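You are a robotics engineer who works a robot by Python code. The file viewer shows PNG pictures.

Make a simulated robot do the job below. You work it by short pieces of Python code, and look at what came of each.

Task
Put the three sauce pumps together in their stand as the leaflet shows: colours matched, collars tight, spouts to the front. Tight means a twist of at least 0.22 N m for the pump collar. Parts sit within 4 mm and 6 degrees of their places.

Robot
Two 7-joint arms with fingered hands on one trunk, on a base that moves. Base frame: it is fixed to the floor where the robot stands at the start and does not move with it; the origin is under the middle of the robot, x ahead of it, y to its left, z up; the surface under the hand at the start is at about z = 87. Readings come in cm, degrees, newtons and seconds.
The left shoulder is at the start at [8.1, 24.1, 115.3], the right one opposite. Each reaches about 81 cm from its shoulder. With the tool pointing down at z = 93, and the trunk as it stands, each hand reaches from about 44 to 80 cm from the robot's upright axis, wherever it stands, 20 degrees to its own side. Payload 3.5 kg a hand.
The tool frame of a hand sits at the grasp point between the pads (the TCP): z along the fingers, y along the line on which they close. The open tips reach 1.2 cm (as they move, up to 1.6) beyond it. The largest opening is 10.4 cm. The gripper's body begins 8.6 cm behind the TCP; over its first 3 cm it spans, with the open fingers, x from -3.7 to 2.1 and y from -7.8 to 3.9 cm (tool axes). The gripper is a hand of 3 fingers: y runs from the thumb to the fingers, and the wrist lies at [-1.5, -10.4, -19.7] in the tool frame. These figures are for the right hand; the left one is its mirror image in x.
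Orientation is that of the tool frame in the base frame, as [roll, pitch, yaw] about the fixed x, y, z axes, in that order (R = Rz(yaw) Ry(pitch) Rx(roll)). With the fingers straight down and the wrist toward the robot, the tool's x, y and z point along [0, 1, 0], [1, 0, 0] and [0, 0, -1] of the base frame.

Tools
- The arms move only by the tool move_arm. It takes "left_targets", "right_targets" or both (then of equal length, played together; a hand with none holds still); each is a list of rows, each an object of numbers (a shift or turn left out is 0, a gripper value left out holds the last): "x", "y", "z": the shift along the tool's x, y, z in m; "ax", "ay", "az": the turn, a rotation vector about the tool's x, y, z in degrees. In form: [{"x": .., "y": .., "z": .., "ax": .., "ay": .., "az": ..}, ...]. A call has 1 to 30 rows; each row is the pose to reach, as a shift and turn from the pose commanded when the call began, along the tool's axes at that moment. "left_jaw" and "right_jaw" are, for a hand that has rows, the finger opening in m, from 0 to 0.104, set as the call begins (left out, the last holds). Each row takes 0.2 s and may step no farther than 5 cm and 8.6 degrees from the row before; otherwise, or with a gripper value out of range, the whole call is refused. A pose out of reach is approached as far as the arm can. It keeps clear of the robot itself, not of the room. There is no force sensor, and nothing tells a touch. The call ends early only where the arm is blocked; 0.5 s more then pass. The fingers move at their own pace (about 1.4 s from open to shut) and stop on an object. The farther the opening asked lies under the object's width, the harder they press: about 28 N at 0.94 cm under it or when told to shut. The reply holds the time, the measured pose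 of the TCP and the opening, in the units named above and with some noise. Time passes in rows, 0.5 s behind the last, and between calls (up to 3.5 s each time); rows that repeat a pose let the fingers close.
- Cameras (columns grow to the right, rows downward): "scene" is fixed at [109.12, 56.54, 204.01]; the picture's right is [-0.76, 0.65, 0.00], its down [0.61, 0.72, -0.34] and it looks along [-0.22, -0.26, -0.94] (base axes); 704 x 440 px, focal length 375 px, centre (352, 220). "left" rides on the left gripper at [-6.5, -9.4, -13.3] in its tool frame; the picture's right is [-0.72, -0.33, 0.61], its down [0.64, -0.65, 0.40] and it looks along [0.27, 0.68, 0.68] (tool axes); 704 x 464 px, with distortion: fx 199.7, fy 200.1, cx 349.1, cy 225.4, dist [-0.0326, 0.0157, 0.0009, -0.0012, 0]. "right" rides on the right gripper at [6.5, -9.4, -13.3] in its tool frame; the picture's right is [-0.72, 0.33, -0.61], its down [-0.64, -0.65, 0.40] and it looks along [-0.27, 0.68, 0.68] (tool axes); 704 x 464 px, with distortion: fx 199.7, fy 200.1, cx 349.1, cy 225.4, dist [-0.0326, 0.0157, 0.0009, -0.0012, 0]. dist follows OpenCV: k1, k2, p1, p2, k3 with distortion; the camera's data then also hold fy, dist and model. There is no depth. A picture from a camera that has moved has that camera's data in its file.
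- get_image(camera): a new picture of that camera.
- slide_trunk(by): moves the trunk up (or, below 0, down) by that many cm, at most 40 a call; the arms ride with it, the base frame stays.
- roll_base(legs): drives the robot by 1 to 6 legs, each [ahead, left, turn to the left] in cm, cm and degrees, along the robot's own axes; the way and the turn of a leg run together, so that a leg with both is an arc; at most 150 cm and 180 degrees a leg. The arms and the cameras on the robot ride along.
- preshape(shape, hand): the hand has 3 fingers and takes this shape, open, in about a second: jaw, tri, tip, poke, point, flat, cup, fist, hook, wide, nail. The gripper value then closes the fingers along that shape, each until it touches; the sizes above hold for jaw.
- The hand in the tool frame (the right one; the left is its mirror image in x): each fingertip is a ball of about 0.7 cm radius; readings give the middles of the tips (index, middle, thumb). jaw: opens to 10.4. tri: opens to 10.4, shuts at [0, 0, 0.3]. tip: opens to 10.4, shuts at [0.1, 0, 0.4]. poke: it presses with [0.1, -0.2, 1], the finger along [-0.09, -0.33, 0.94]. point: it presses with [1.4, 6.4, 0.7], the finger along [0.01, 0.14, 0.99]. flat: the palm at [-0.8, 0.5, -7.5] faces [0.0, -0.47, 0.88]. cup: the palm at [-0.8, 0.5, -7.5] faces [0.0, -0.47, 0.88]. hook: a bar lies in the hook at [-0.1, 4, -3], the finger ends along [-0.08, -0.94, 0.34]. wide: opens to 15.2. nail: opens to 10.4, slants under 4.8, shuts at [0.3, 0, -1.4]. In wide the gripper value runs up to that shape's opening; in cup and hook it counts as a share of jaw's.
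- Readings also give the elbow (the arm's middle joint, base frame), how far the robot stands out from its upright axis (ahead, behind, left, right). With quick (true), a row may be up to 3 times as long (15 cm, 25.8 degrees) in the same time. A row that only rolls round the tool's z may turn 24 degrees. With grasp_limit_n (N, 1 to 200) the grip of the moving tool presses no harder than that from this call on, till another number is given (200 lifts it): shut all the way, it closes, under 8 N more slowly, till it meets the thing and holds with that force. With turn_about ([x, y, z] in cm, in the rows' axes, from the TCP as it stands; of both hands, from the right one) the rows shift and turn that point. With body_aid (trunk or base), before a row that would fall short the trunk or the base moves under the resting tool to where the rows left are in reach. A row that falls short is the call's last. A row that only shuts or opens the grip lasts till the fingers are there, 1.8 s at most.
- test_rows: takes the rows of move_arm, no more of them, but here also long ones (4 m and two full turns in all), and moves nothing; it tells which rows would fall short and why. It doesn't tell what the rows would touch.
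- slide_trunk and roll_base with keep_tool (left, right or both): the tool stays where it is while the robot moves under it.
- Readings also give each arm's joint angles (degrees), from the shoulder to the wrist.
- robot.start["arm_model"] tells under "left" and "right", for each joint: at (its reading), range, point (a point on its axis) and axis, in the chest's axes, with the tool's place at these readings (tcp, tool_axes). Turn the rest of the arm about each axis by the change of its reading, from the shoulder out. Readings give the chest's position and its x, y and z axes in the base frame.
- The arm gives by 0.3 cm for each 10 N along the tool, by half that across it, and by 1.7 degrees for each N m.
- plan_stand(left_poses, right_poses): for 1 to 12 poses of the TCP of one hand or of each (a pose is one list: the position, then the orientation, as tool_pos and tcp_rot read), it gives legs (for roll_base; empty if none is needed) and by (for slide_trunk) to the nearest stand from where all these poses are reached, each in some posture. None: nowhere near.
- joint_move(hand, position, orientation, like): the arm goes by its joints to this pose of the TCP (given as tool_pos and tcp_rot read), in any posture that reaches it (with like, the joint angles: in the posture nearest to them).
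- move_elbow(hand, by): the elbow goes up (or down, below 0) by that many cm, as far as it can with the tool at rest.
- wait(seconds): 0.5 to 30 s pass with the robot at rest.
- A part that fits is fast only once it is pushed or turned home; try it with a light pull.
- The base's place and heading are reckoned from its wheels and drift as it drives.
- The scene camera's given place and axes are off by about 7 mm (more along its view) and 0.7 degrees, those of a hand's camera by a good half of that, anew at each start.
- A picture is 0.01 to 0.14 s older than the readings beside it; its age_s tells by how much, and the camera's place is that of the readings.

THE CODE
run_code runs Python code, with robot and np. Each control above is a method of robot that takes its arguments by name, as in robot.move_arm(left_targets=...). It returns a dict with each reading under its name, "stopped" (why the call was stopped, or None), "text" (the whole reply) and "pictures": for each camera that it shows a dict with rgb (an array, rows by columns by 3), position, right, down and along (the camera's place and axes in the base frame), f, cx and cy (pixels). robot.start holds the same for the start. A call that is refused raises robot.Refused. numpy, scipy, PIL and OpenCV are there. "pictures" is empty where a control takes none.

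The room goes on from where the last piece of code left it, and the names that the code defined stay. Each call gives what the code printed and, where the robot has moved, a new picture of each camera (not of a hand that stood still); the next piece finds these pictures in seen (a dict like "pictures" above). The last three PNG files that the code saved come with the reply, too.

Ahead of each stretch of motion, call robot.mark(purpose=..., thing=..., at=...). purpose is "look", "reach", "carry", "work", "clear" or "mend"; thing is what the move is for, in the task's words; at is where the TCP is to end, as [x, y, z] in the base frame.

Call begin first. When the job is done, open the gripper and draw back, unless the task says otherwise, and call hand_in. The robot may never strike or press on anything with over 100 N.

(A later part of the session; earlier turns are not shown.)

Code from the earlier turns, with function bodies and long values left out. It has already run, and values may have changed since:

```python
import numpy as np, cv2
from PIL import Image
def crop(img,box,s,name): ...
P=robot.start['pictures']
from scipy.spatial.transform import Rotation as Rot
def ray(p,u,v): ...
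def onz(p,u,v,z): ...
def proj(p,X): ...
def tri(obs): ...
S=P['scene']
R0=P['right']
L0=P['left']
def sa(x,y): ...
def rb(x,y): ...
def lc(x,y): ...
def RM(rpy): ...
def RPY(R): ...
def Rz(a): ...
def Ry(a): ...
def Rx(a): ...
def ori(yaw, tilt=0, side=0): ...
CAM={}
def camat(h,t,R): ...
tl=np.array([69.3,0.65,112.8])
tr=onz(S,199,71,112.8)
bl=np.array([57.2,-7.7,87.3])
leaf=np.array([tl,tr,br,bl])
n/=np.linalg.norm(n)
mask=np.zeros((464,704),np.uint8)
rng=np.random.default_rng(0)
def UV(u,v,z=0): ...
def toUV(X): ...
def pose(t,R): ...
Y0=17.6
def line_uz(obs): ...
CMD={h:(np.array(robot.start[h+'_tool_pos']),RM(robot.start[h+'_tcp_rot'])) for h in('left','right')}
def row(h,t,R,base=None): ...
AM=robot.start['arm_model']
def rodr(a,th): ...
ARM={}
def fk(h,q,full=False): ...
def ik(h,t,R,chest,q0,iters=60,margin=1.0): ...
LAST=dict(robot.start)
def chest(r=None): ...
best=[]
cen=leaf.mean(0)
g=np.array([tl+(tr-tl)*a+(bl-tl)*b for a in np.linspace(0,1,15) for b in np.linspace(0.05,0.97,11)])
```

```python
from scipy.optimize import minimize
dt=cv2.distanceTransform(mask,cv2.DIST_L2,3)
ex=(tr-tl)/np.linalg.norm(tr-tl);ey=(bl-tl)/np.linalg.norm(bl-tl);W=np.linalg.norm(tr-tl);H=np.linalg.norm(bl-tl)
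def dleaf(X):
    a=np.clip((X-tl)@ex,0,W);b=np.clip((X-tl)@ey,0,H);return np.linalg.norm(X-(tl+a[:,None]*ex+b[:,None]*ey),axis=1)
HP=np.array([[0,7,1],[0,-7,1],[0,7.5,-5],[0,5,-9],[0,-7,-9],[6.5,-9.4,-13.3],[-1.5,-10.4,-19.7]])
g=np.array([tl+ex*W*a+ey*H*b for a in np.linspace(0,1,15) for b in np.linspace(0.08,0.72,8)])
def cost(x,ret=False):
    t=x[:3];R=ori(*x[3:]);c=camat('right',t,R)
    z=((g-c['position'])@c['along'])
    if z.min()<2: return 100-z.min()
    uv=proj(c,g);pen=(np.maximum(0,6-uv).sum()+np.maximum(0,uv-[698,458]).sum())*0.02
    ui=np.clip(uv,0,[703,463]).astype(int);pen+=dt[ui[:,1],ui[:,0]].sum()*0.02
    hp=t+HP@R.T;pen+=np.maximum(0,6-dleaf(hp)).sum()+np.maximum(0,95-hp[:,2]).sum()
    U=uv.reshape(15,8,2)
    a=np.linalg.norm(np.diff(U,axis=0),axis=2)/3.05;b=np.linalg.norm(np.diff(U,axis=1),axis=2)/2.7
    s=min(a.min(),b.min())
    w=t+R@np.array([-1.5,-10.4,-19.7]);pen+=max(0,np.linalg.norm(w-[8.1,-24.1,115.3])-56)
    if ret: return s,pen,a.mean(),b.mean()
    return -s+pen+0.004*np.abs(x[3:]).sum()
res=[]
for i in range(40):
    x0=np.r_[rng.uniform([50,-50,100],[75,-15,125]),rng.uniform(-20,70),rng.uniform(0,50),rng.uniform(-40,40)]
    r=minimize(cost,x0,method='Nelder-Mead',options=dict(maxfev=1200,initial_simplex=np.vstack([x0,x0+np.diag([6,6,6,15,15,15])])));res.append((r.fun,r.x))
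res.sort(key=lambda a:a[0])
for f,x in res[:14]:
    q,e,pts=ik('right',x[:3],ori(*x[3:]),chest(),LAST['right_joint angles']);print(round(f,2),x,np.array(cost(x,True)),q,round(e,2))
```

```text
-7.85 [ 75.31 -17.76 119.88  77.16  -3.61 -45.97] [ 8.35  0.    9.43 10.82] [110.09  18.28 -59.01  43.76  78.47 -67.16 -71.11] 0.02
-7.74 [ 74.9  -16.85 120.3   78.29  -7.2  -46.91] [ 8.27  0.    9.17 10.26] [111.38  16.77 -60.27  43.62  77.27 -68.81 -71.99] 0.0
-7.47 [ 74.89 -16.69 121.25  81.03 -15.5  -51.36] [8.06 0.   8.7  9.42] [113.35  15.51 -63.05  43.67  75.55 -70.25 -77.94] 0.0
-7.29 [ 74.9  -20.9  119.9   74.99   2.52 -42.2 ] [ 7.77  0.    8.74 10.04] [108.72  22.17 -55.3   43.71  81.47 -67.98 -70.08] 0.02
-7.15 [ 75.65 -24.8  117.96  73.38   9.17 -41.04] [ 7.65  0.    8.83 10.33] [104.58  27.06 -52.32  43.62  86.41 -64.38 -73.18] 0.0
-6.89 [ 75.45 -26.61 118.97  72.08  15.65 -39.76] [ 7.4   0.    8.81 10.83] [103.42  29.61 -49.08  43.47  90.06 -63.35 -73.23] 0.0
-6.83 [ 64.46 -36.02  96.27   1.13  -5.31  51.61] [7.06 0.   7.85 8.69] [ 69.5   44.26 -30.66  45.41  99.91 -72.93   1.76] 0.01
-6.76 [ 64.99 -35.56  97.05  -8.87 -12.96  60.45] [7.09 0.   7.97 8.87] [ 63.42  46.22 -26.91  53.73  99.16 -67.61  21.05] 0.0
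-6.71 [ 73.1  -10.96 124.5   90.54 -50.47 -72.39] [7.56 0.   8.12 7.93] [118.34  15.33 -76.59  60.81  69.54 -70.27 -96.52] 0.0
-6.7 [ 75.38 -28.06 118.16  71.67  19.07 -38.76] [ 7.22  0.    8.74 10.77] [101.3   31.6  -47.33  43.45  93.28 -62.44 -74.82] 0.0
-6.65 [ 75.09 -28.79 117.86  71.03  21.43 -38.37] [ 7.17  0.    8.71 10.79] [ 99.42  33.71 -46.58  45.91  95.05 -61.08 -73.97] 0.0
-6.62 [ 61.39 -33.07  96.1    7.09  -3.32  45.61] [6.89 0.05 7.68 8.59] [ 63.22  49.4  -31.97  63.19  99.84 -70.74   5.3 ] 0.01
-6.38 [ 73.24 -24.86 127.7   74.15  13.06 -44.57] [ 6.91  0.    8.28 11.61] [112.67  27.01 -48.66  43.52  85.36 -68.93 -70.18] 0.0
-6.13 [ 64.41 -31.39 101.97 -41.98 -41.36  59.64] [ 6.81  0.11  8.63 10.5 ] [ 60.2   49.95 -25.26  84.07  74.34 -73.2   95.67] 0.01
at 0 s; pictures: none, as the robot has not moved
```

```python
from scipy.spatial.transform import Slerp
def orth(A):
    U_,_,V_=np.linalg.svd(A);return U_@V_
Ar=orth(np.array([[-0.7204,0.3259,-0.6122],[-0.6397,-0.6535,0.4047],[-0.2682,0.6831,0.6793]]).T)
Al=orth(np.array([[-0.7204,-0.3259,0.6122],[0.6397,-0.6535,0.4047],[0.2682,0.6831,0.6793]]).T)
CAM={'right':(np.array([6.5,-9.4,-13.3]),Ar),'left':(np.array([-6.5,-9.4,-13.3]),Al)}
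def toolfrom(h,p):
    B=orth(np.array([p['right'],p['down'],p['along']]).T);R=B@CAM[h][1].T;return np.array(p['position'])-R@CAM[h][0],R
CMD={h:toolfrom(h,P[h]) for h in('left','right')}
print(CMD)
LOG=[];PICS=[('start',c,p) for c,p in P.items()]
def note(r,tag=''):
    global LAST
    LAST={**LAST,**{k:v for k,v in r.items() if k!='pictures'}}
    LOG.append((tag,{k:v for k,v in r.items() if k!='pictures'},{h:(CMD[h][0].copy(),CMD[h][1].copy()) for h in CMD}))
    for c,p in r.get('pictures',{}).items(): PICS.append((tag,c,p))
def ang(Ra,Rb): return np.degrees(np.linalg.norm(Rot.from_matrix(Ra.T@Rb).as_rotvec()))
def path(start,wps,step=4.0,astep=7.5,blend=3.0,n=None,ease=True):
    # dense polyline through waypoints, corners rounded, sampled with gentle start and stop
    Ps=[start]+[(np.array(t,float),R) for t,R in wps];T=[];Q=[]
    for (a,Ra),(b,Rb) in zip(Ps[:-1],Ps[1:]):
        m=max(2,int(max(np.linalg.norm(b-a)/step,ang(Ra,Rb)/astep)*40));s=np.linspace(0,1,m,endpoint=False)
        T.append(a+(b-a)*s[:,None]);Q.append(Slerp([0,1],Rot.from_matrix([Ra,Rb]))(s).as_quat())
    T=np.vstack(T+[Ps[-1][0][None]]);Q=np.vstack(Q+[Rot.from_matrix(Ps[-1][1]).as_quat()[None]])
    for i in range(1,len(Q)):
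        if Q[i]@Q[i-1]<0:Q[i]*=-1
    w=int(blend/step*40)
    if len(wps)>1 and w>0:
        X=np.hstack([T,Q]);C=np.vstack([np.zeros(7),np.cumsum(X,0)]);N=len(X);i=np.arange(N);k=np.minimum(w,np.minimum(i,N-1-i))
        X=(C[i+k+1]-C[i-k])/(2*k+1)[:,None];T=X[:,:3];Q=X[:,3:]
    L=(len(T)-1)/40
    if n is None: n=max(1,int(np.ceil(L+(1.0 if ease and L>1 else 0))))
    if ease and n>=3:
        v=np.ones(n);v[0]=v[-1]=0.5
    else: v=np.ones(n)
    s=np.cumsum(v)/v.sum();idx=np.round(s*(len(T)-1)).astype(int)
    return [(T[i],Rot.from_quat(Q[i]).as_matrix()) for i in idx]
def show(r=None,hs=('left','right')):
    r=r or LAST
    print('t',r.get('time'),'stopped:',r.get('stopped'))
    for h in hs: print(' ',h,LAST[h+'_tool_pos'],LAST[h+'_tcp_rot'],'w',LAST[h+'_grip_width'],'q',LAST[h+'_joint angles'],'elbow',LAST[h+'_elbow'],'| cmd',CMD[h][0])
def play(ps,jaw=None,tag='',**kw):
    # ps: {hand:[(t,R),...]}
    N=max(len(v) for v in ps.values());ps={h:v+[v[-1]]*(N-len(v)) for h,v in ps.items()}
    for i in range(0,N,30):
        a={h+'_targets':[row(h,t,R) for t,R in v[i:i+30]] for h,v in ps.items()}
        for h,j in (jaw or {}).items(): a[h+'_jaw']=float(j)/100
        r=robot.move_arm(**a,**kw)
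        for h,v in ps.items(): CMD[h]=v[i:i+30][-1]
        note(r,tag)
        if r['stopped'] or 'short' in r['text']:
            print('!!',r['text']);break
    return r
def go(h,wps,jaw=None,tag='',step=4.0,astep=7.5,blend=3.0,n=None,hold=0,ease=True,**kw):
    ps=path(CMD[h],wps,step,astep,blend,n,ease);ps+= [ps[-1]]*hold
    return play({h:ps},None if jaw is None else {h:jaw},tag,**kw)
def test(h,wps,step=4.0,astep=7.5,blend=3.0):
    ps=path(CMD[h],wps,step,astep,blend)
    if len(ps)>30: ps=[ps[i] for i in np.linspace(0,len(ps)-1,30).round().astype(int)]
    r=robot.test_rows(**{h+'_targets':[row(h,t,R) for t,R in ps]});print(len(ps),r['text'].split('\n')[0]);return r['text'].startswith('every')
tgt=([75,-19.5,121],ori(75,0,-44))
print(cost(np.r_[tgt[0],75,0,-44],True))
if test('right',[tgt]):
    robot.mark(purpose='look',thing='leaflet',at=tgt[0])
    r=go('right',[tgt],tag='leaflet');print(r['text']);print(r['pictures'].keys())
```

```text
{'left': (array([ 34.82,  44.97, 122.02]), array([[ 0.,  1.,  0.],
       [ 1., -0.,  0.],
       [ 0.,  0., -1.]])), 'right': (array([ 51.23,  -1.19, 121.87]), array([[ 0.,  1., -0.],
       [ 1., -0.,  0.],
       [ 0., -0., -1.]]))}
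(np.float64(7.750934837584831), np.float64(0.1199863178445213), np.float64(8.850135786756022), np.float64(10.349868222615296))
13 every row is in reach
time: 3.0
left_tool_pos: [34.86, 44.88, 121.97]
left_tcp_rot: [180.0, -0.1, 90.0]
left_grip_width: 10.35
left_shape: jaw
left_fingertips: [[-0.58, 5.79, 0.3], [1.14, 5.9, 0.39], [0.03, -5.92, 0.24]]
left_joint angles: [28.4, 94.0, 37.7, 109.4, 100.3, -106.7, 22.8]
left_elbow: [9.22, 54.06, 119.63]
right_tool_pos: [75.19, -19.49, 121.27]
right_tcp_rot: [-179.9, 44.1, 165.3]
right_grip_width: 10.35
right_shape: jaw
right_fingertips: [[0.56, 5.75, 0.37], [-1.1, 5.92, 0.5], [0.07, -5.89, 0.19]]
right_joint angles: [111.7, 19.1, -57.6, 40.5, 80.5, -68.0, -71.0]
right_elbow: [36.84, -31.38, 122.63]
right joints allow a turn about the tool's z of: [160.0, -10.0]
trunk travel left (down, up): [-25.0, 50.4]
robot x, y, heading: [0.22, -0.05, 0.3]
stands out: [79.0, 24.0, 60.2, 38.8]
chest position: [6.19, 0.11, 115.32]
chest axes: [[0.9852, 0.0, -0.1715], [0.0, 1.0, -0.0001], [0.1715, 0.0001, 0.9852]]
dict_keys([])
at 3 s; pictures: scene, right
```

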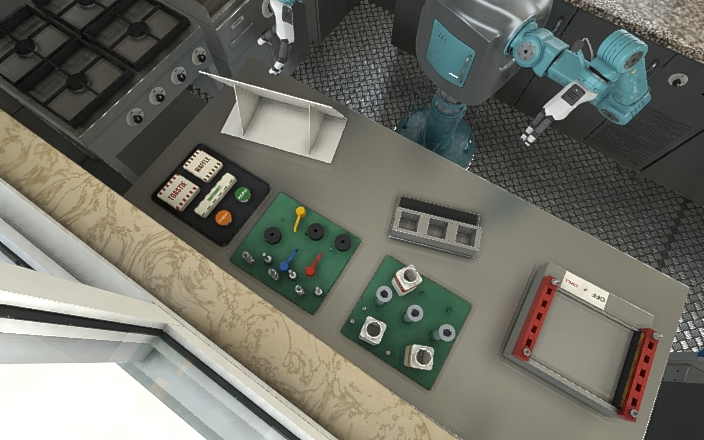

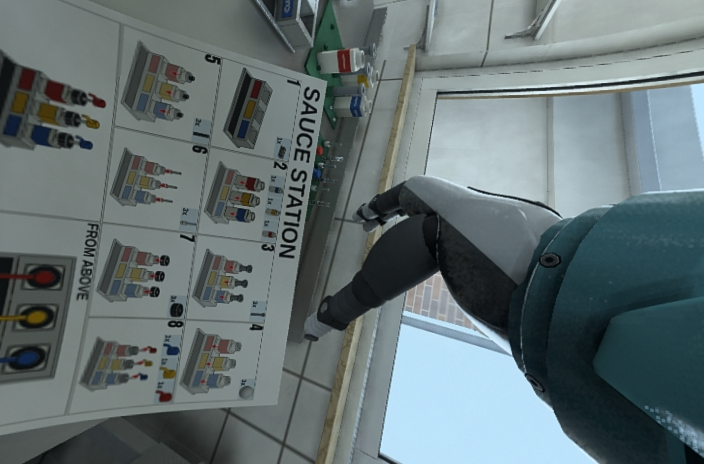

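```python
def snap(c,n=1,tag=''):
    ps=[robot.get_image(camera=c)['pictures'][c] for i in range(n)]
    p=dict(ps[-1]);p['rgb']=np.mean([q['rgb'].astype(float) for q in ps],0).round().astype(np.uint8);PICS.append((tag,c,p));return p
pl=snap('right',6,'leaflet')
print(toolfrom('right',pl)[0],RPY(toolfrom('right',pl)[1]),RPY(CMD['right'][1]))
def rect(p,o,ex,ey,w,h,s):
    a,b=np.meshgrid(np.arange(int(w*s))/s,np.arange(int(h*s))/s)
    X=o+a.reshape(-1,1)*ex+b.reshape(-1,1)*ey;uv=proj(p,X).reshape(a.shape+(2,)).astype(np.float32)
    return cv2.remap(p['rgb'],uv[...,0],uv[...,1],cv2.INTER_CUBIC)
im=rect(pl,tl-ex*1-ey*1,ex,ey,46,31,36)
im=np.clip(im.astype(float)*1.6,0,255).astype(np.uint8)
Image.fromarray(im).save('a.png')
im=rect(pl,tl+ey*2,ex,ey,23,19,70);Image.fromarray(np.clip(im*1.6,0,255).astype(np.uint8)).save('b.png')
im=rect(pl,tl+ey*2+ex*21,ex,ey,23,19,70);Image.fromarray(np.clip(im*1.6,0,255).astype(np.uint8)).save('c.png')
```

```text
[ 75.22 -19.56 121.21] [-179.85   44.17  165.38] [180.  44. 165.]
at 3 s; pictures: a.png, b.png, c.png
```

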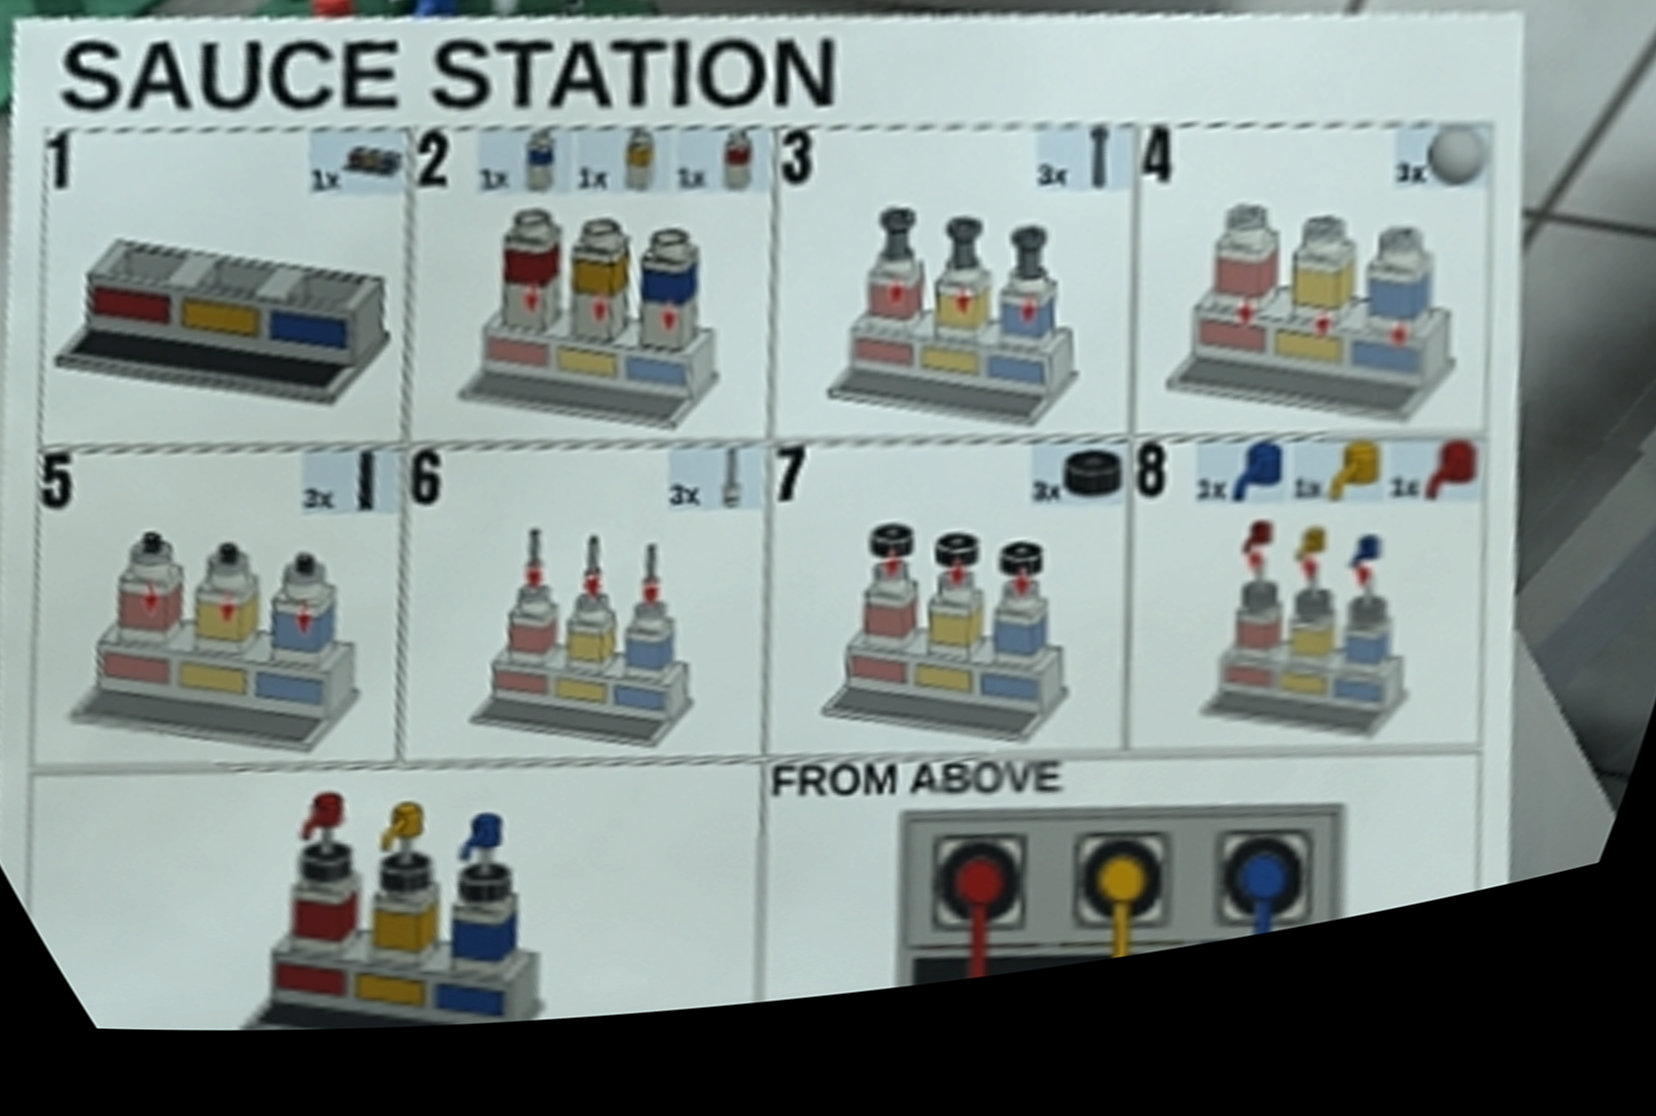

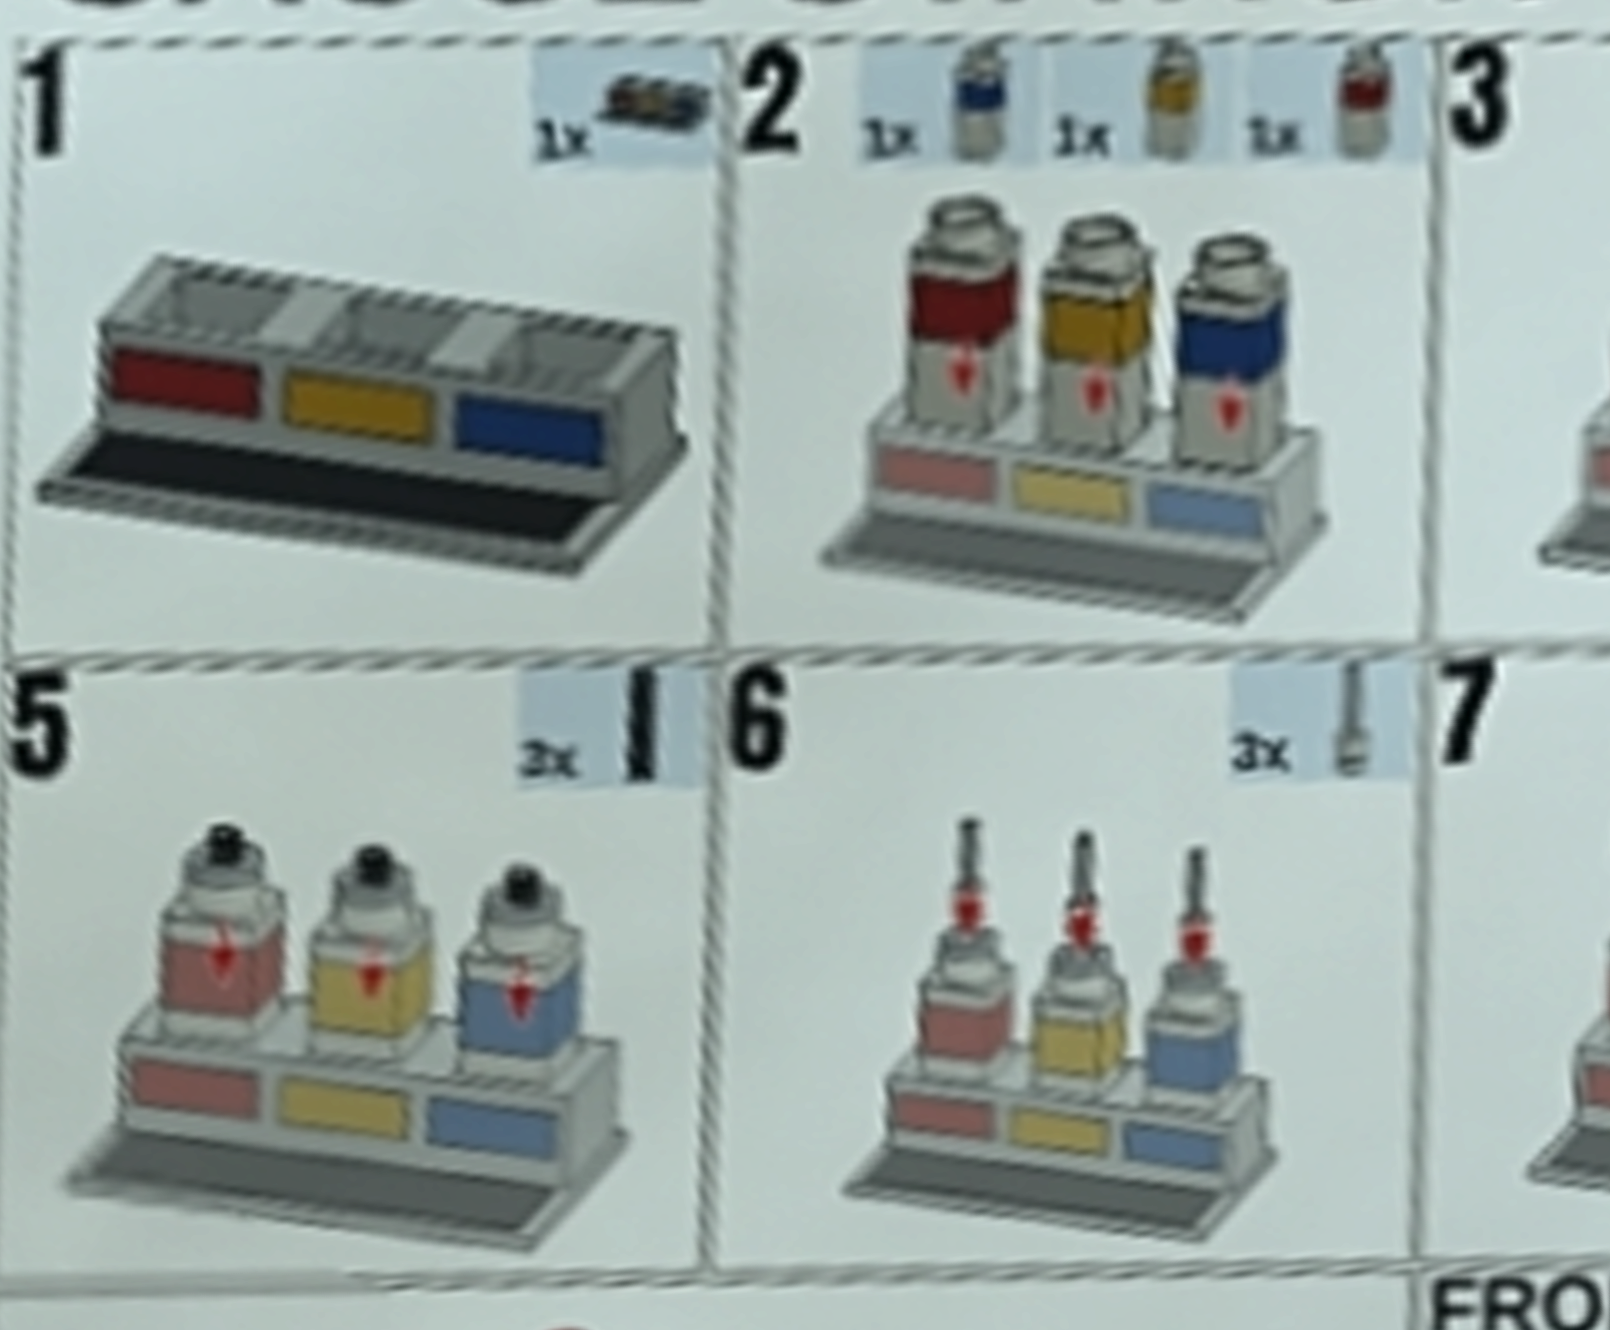

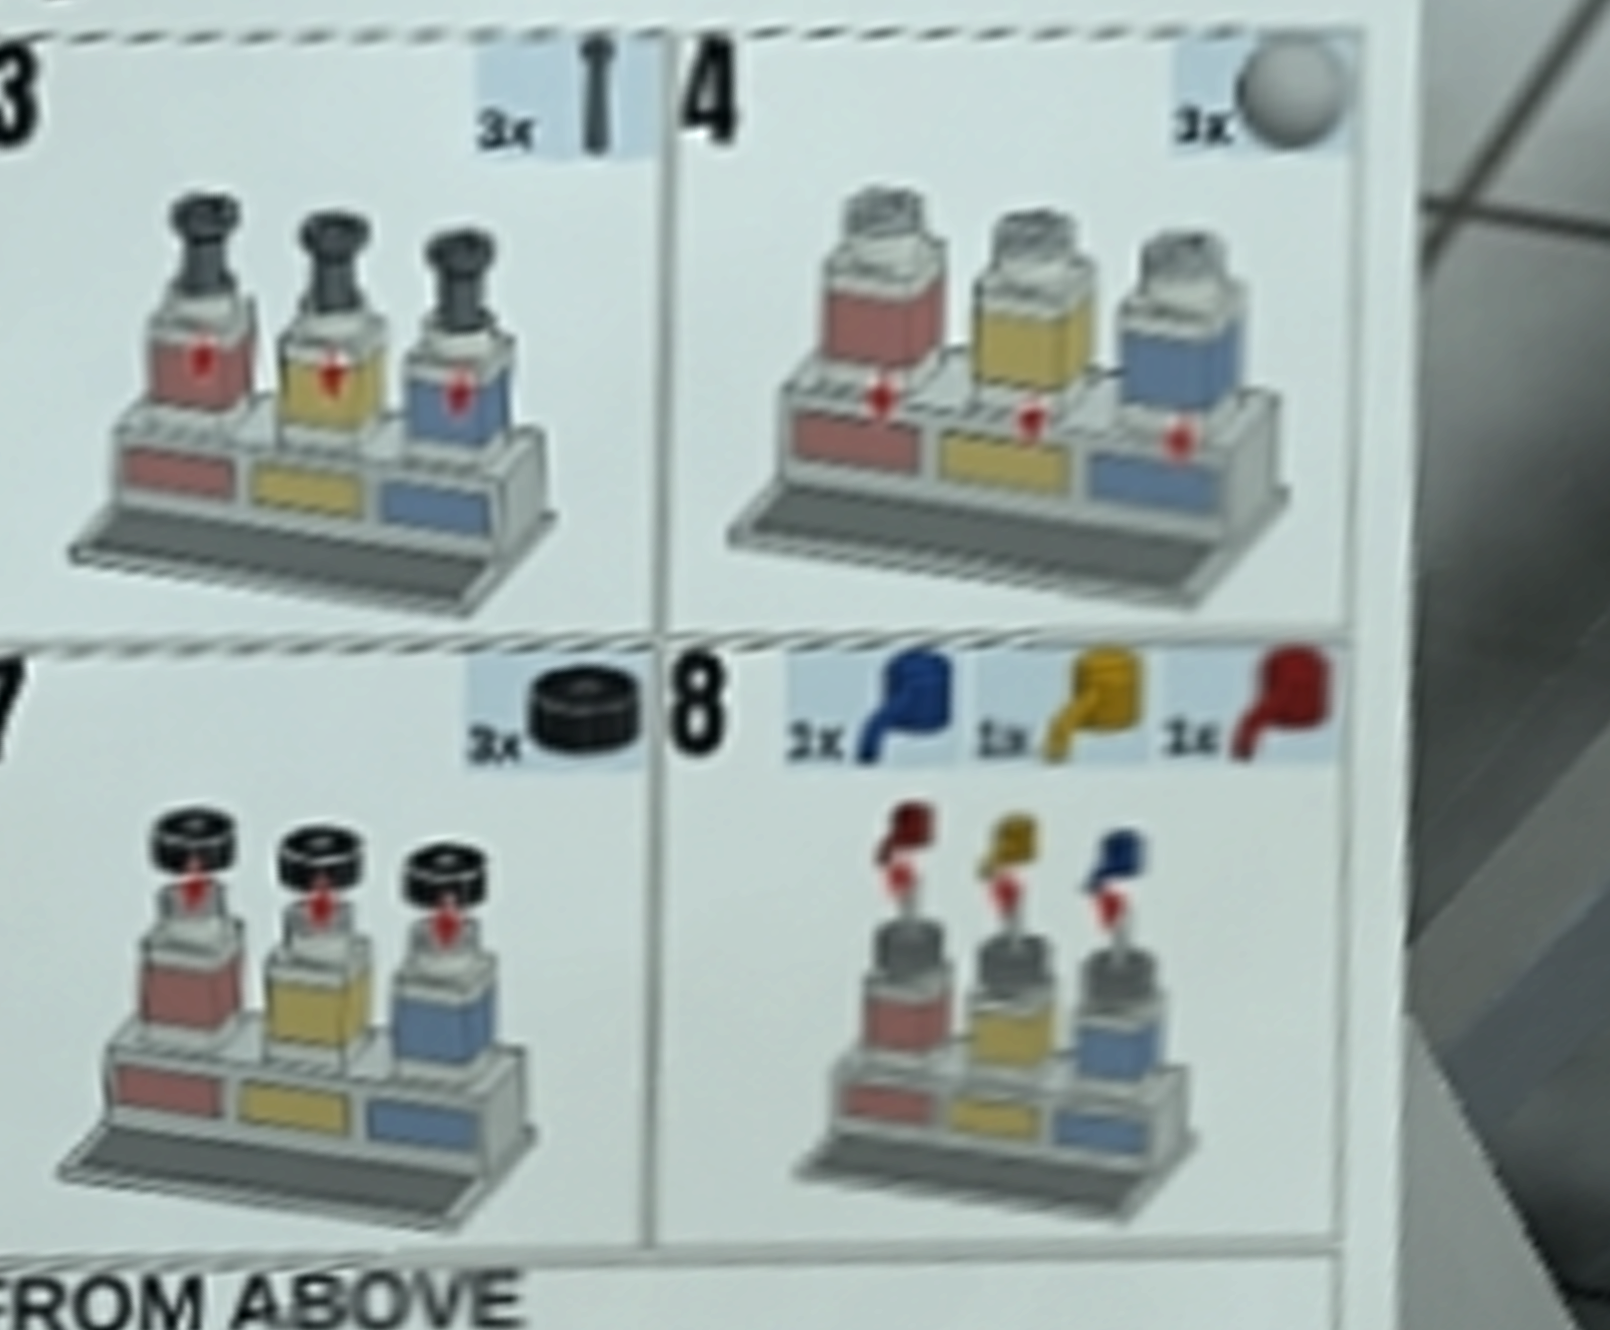

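```python
crop(np.clip(R0['rgb']*1.7,0,255).astype(np.uint8),(0,250,440,464),3,'a.png')
crop(np.clip(L0['rgb']*1.7,0,255).astype(np.uint8),(330,0,704,464),3,'b.png')
crop(np.clip(snap('scene',4)['rgb']*1.5,0,255).astype(np.uint8),(330,0,704,240),4,'c.png')
```

```text
at 3 s; pictures: a.png, b.png, c.png
```

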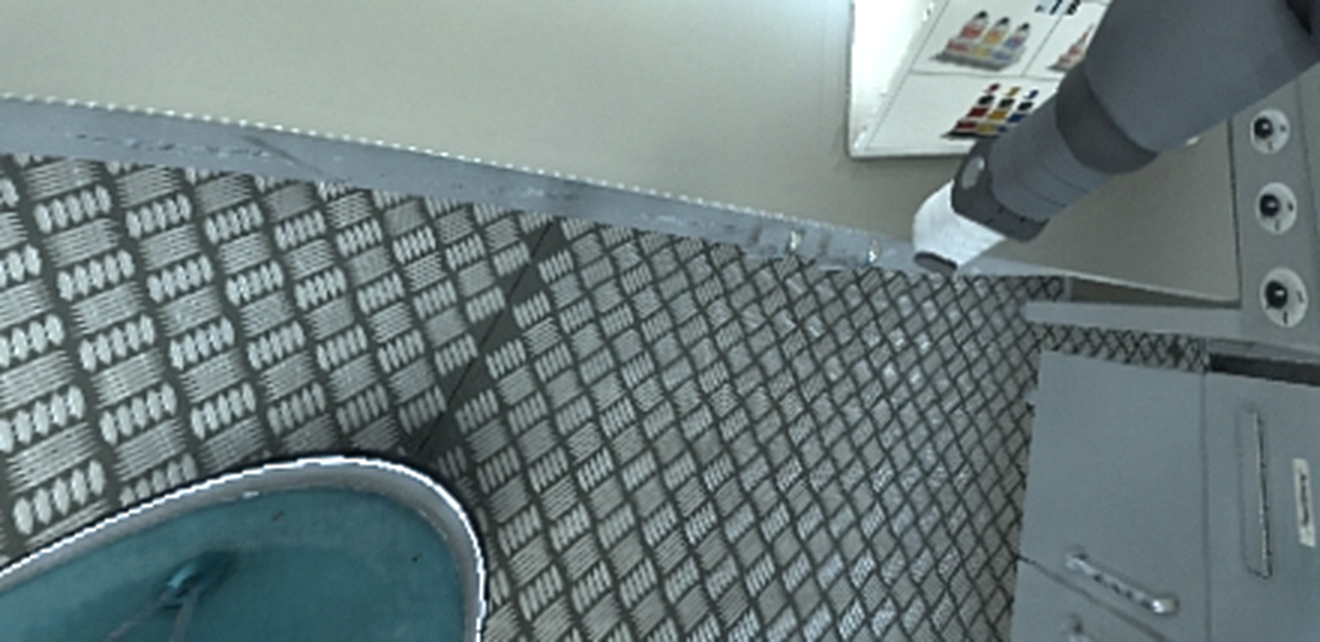

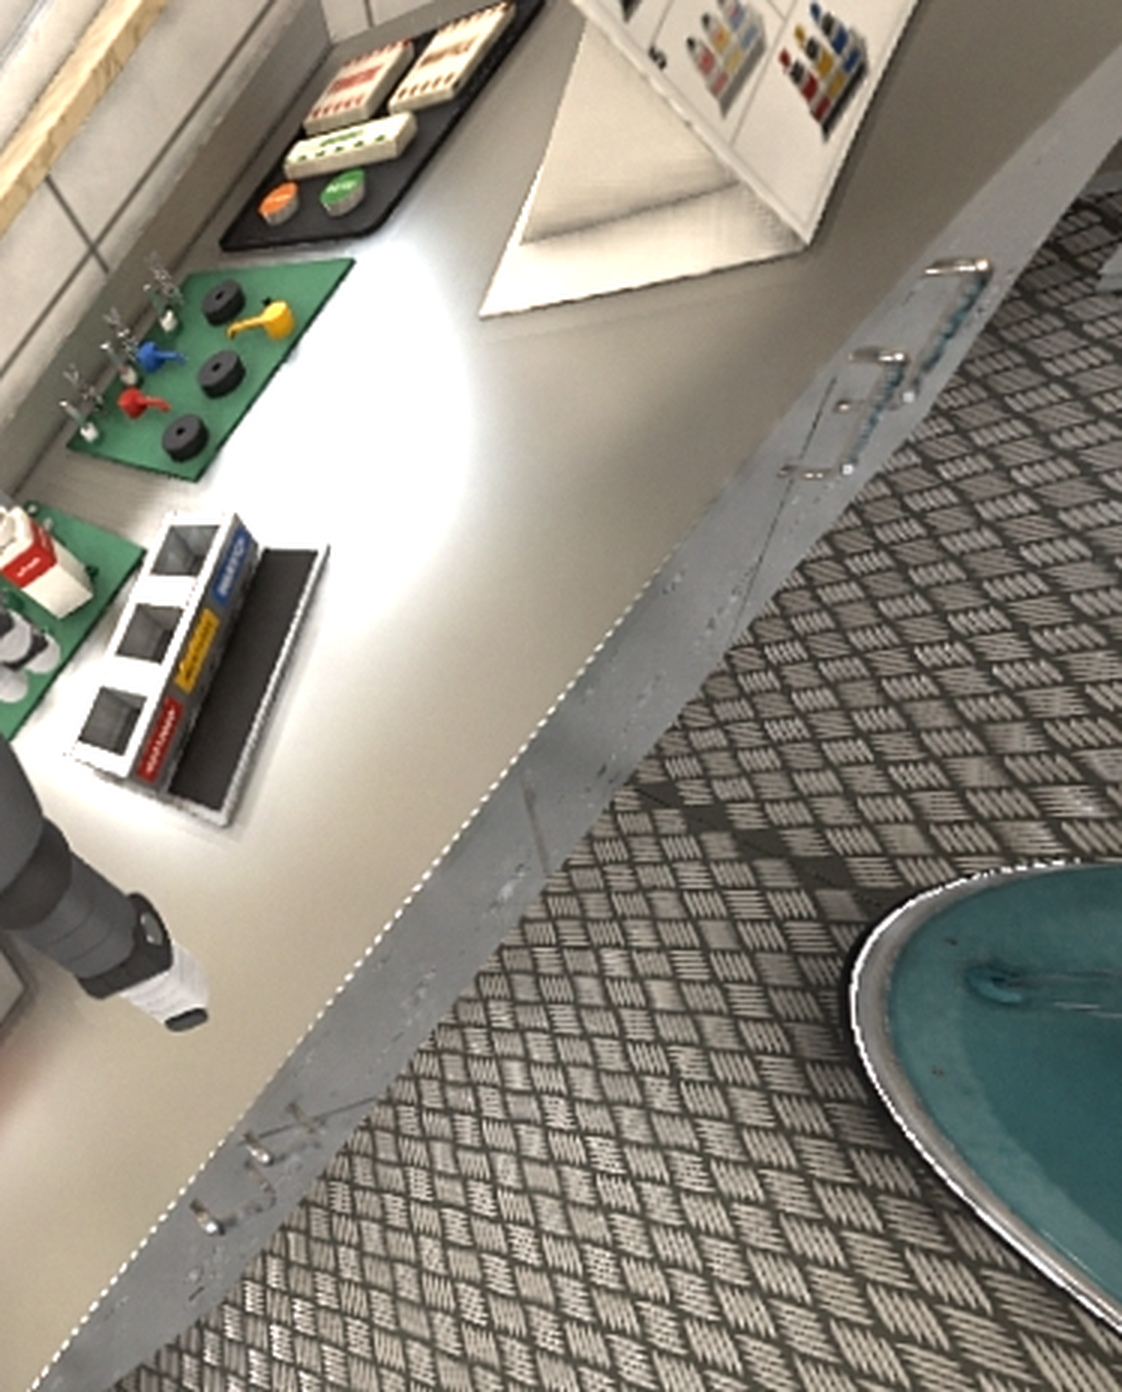

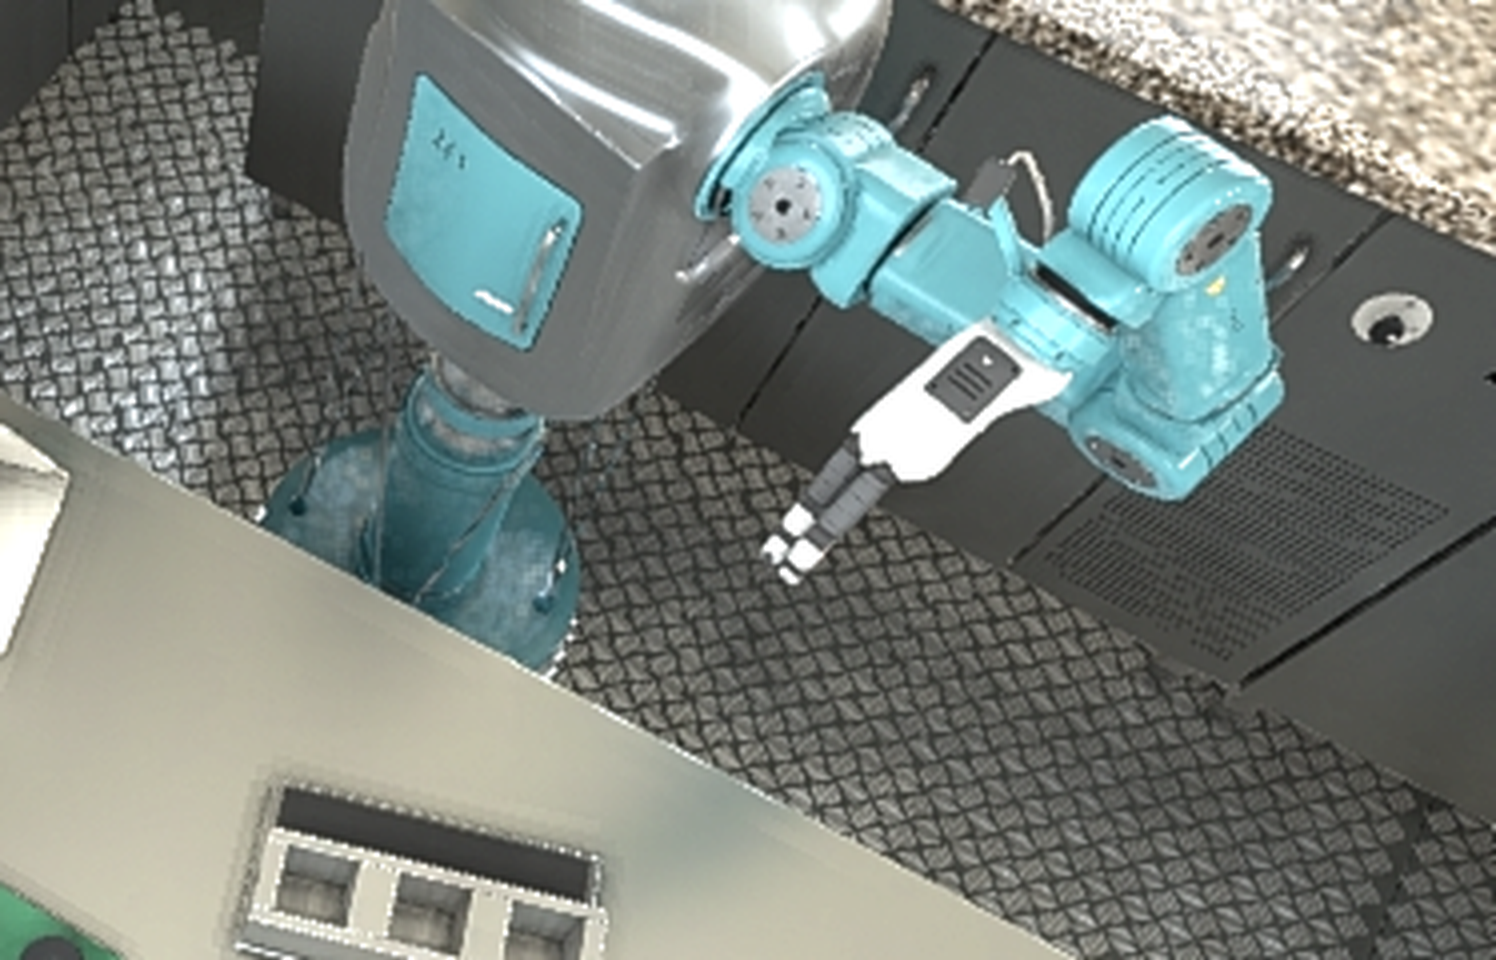

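```python
def ra(x,y): return (R0,(x+.5)/3-.5,250+(y+.5)/3-.5)
def lb(x,y): return (L0,330+(x+.5)/3-.5,(y+.5)/3-.5)
print('top edge',[toUV(onz(*q,87)) for q in (ra(0,96),ra(600,178),lb(660,570),lb(200,1170))])
for z in (0,10): print('lower edge',z,[toUV(onz(*q,z)) for q in (ra(0,152),ra(600,220),lb(640,770),lb(290,1230),lb(1000,280))])
print('edge uz',line_uz([ra(0,96),ra(600,178),lb(660,570),lb(200,1170)]),line_uz([ra(0,152),ra(600,220),lb(640,770),lb(290,1230)]))
print('base rim',[ (np.linalg.norm(onz(*q,z)[:2]).round(1)) for z in (5,10,15,20) for q in (ra(340,457),lb(852,1000))])
def onu(p,x,y,u):
    o,d=ray(p,x,y);o=toUV(o);d=toUV(d);return o+d*(u-o[0])/d[0]
print('handles',[onu(*q,47.6) for q in (lb(955,266),lb(875,356),lb(860,403),lb(800,472),lb(250,1140),lb(195,1210))])
for u in (104,106,108,110,112,114):
  for z in (92,100):
    r=robot.plan_stand(right_poses=[pose(UV(u,-5,z),ori(17.6))]);print(u,z,r['text'].replace('\n',' '))
```

```text
top edge [array([46.66, 12.2 , 87.  ]), array([47.12, -9.1 , 87.  ]), array([46.43,  1.55, 87.  ]), array([46.21, 53.11, 87.  ])]
lower edge 0 [array([50.44, 44.03,  0.  ]), array([ 51.08, -14.66,   0.  ]), array([ 50.21, -11.67,   0.  ]), array([48.83, 88.77,  0.  ]), array([  55.8 , -107.92,    0.  ])]
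lower edge 10 [array([49.78, 40.22, 10.  ]), array([ 50.38, -14.14,  10.  ]), array([49.15, -8.67, 10.  ]), array([47.87, 84.35, 10.  ]), array([ 54.32, -97.8 ,  10.  ])]
edge uz [47.45 81.87] [ 52.55 -28.43]
base rim [np.float64(22.5), np.float64(21.6), np.float64(23.3), np.float64(22.5), np.float64(24.0), np.float64(23.3), np.float64(24.8), np.float64(24.1)]
handles [array([ 47.6 , -36.3 ,  72.49]), array([ 47.6 , -28.73,  72.13]), array([ 47.6 , -30.7 ,  64.66]), array([ 47.6 , -23.07,  65.04]), array([47.6 , 54.42, 73.32]), array([47.6 , 62.52, 73.25])]
104 92 legs: [[22.5, 0.0, 0.0], [0.0, 0.0, 90.0]] by: 0.0
104 100 legs: [[22.5, 0.0, 0.0], [0.0, 0.0, 90.0]] by: 0.0
106 92 legs: [[22.5, 0.0, 0.0], [0.0, 0.0, 90.0]] by: -10.0
106 100 legs: [[22.5, 0.0, 0.0], [0.0, 0.0, 90.0]] by: 0.0
108 92 legs: [[22.5, 0.0, 0.0], [0.0, 0.0, 90.0]] by: -10.0
108 100 legs: [[22.5, 0.0, 0.0], [0.0, 0.0, 90.0]] by: 0.0
110 92 legs: [[22.5, 0.0, 0.0], [0.0, 0.0, 90.0]] by: -10.0
110 100 legs: [[22.5, 0.0, 0.0], [0.0, 0.0, 90.0]] by: 0.0
112 92 legs: [[22.5, 0.0, 0.0], [0.0, 0.0, 90.0]] by: -10.0
112 100 legs: [[22.5, 0.0, 0.0], [0.0, 0.0, 90.0]] by: 0.0
114 92 legs: None by: None
114 100 legs: None by: None
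at 3 s; pictures: scene
```

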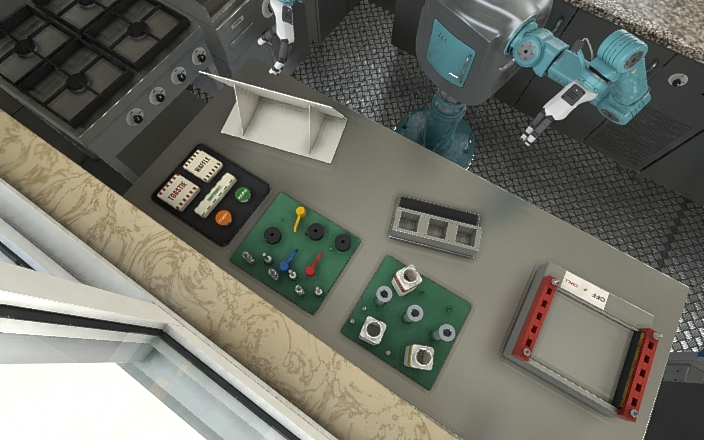

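```python
def chest_at(u,v,hrel,by=0):
    b=UV(u,v);Hh=Rz(17.6+hrel);pitch=9.85-0.7*by
    return b+Hh@np.array([35.2*np.sin(np.radians(pitch)),0,115.5+by]),Hh@Ry(pitch)
def manifold(h,t,R,ch,q0):
    q,e,pts=ik(h,t,R,ch,q0,100)
    if e>0.1: return [],e
    out=[(q,pts)]
    for sgn in(1,-1):
        qq=q.copy();prev=None
        for k in range(25):
            p,Rc,pp,axs=fk(h,qq,True);J=np.vstack([np.cross(axs,p-pp).T,20*axs.T]);nv=np.linalg.svd(J)[2][-1]
            if prev is None: nv=nv*sgn
            elif nv@prev<0: nv=-nv
            prev=nv;q2,e2,pts=ik(h,t,R,ch,qq+nv*10,20)
            if e2>0.1 or np.abs(q2-qq).max()<2: break
            qq=q2;out.append((qq,pts))
    return out,0
def marg(h,q): return np.minimum(q-ARM[h]['rng'][:,0],ARM[h]['rng'][:,1]-q)
def armpts(pts): return np.vstack([np.linspace(pts[1],pts[3],8),np.linspace(pts[3],pts[5],8)])
qn=[60,60,-50,70,80,-90,0]
def rep(name,t,R,ch,h='right'):
    out,e=manifold(h,t,R,ch,qn)
    if not out: print('  ',name,'unreachable',round(e,1));return
    sc=[min(marg(h,q)[[0,1,2,4,5,6]].min(),25,2*(dleaf(armpts(p)).min()-6)) for q,p in out];i=int(np.argmax(sc));q,p=out[i]
    zs=[p[3][2] for _,p in out]
    print('  ',name,q.round(0),'elbow',toUV(p[3]).round(0),'zrange',round(min(zs)),round(max(zs)),'leaf',dleaf(armpts(p)).min().round(1),'score',round(sc[i]))
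PK={'blue':(77,15),'yellow':(74.5,23.2),'red':(72,31.4)}
for ub,vb,hr in ((23,8,60),(23,4,60)):
    ch=chest_at(ub,vb,hr);sh=toUV(ch[0]+ch[1]@[2,-24.05,0]);print(ub,vb,hr,'shoulder',sh)
    def az(u,v): return 17.6+np.degrees(np.arctan2(v-sh[1],u-sh[0]))
    for nm,(u,v,z) in {'jarB':(112.2,21.8,99),'jarBup':(112.2,21.8,116),'jarY':(111.1,36.3,99),'cyl3':(102.7,38.5,101),'cyl3up':(102.7,38.5,118),'ball2':(112.4,15.3,88.5),'ball3':(114.3,28.9,88.5)}.items():
        rep(nm,UV(u,v,z),ori(az(u,v)),ch)
    for nm,(u,v) in PK.items():
        for z in(99,119): rep(nm+str(z),UV(u,v,z),ori(34.6),ch)
for z in(80,85,90): print([onz(S,330+x/4,y/4,z) for x,y in((590,418),(375,300),(480,385))])
```

```text
23 8 60 shoulder [ 47.82   2.9  115.16]
   jarB [ 86.  59. -43.  37.  47. -69.  15.] elbow [ 78.   5. 113.] zrange 110 121 leaf 24.7 score 25
   jarBup unreachable 1.7
   jarY unreachable 2.7
   cyl3 [ 89.  47. -48.  48.  48. -74.  20.] elbow [ 77.  12. 113.] zrange 109 124 leaf 27.7 score 25
   cyl3up unreachable 1.0
   ball2 [ 64.  68. -42.  45.  57. -56.  25.] elbow [ 77.  -0. 109.] zrange 103 117 leaf 21.1 score 25
   ball3 unreachable 2.6
   blue99 unreachable 1.8
   blue119 [ 46. 122.   2. 126. 101. -93.  70.] elbow [ 67. -16. 130.] zrange 124 137 leaf 16.6 score 21
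   yellow99 unreachable 0.3
   yellow119 [ 164.   69. -110.  122.   91. -113.   85.] elbow [ 75.  -5. 127.] zrange 127 128 leaf 20.8 score 2
   red99 [ 136.   59. -123.  133.   68.  -92.  114.] elbow [ 77.   3. 124.] zrange 113 131 leaf 24.8 score 23
   red119 [ 160.   52. -116.  113.   94. -103.   92.] elbow [ 73.   2. 132.] zrange 129 135 leaf 25.9 score 10
23 4 60 shoulder [ 47.82  -1.1  115.16]
   jarB [ 94.  50. -45.  23.  45. -64.   8.] elbow [ 77.   6. 115.] zrange 114 119 leaf 23.2 score 25
   jarBup unreachable 2.7
   jarY unreachable 3.8
   cyl3 [ 96.  37. -50.  30.  47. -69.  12.] elbow [ 75.  13. 115.] zrange 113 121 leaf 25.7 score 25
   cyl3up unreachable 2.8
   ball2 [ 70.  62. -44.  39.  54. -56.  21.] elbow [ 77.  -1. 109.] zrange 105 116 leaf 19.4 score 25
   ball3 unreachable 3.9
   blue99 unreachable 0.6
   blue119 unreachable 1.2
   yellow99 [ 139.   72. -125.  138.   64.  -94.  105.] elbow [ 77.  -6. 121.] zrange 110 126 leaf 17.0 score 21
   yellow119 [ 162.   61. -114.  117.   91. -107.   87.] elbow [ 74.  -6. 129.] zrange 127 131 leaf 19.8 score 8
   red99 [ 130.   53. -117.  125.   68.  -92.  113.] elbow [ 76.   3. 124.] zrange 112 133 leaf 22.8 score 23
   red119 [ 153.   46. -112.  106.   92. -102.   92.] elbow [ 72.   1. 133.] zrange 129 137 leaf 24.0 score 13
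[array([10.17, 16.75, 80.  ]), array([16.33, -7.51, 80.  ]), array([15.66,  6.9 , 80.  ])]
[array([14.16, 18.35, 85.  ]), array([20.07, -4.93, 85.  ]), array([19.43,  8.9 , 85.  ])]
[array([18.15, 19.96, 90.  ]), array([23.81, -2.34, 90.  ]), array([23.2, 10.9, 90. ])]
at 3 s; pictures: none, as the robot has not moved
```

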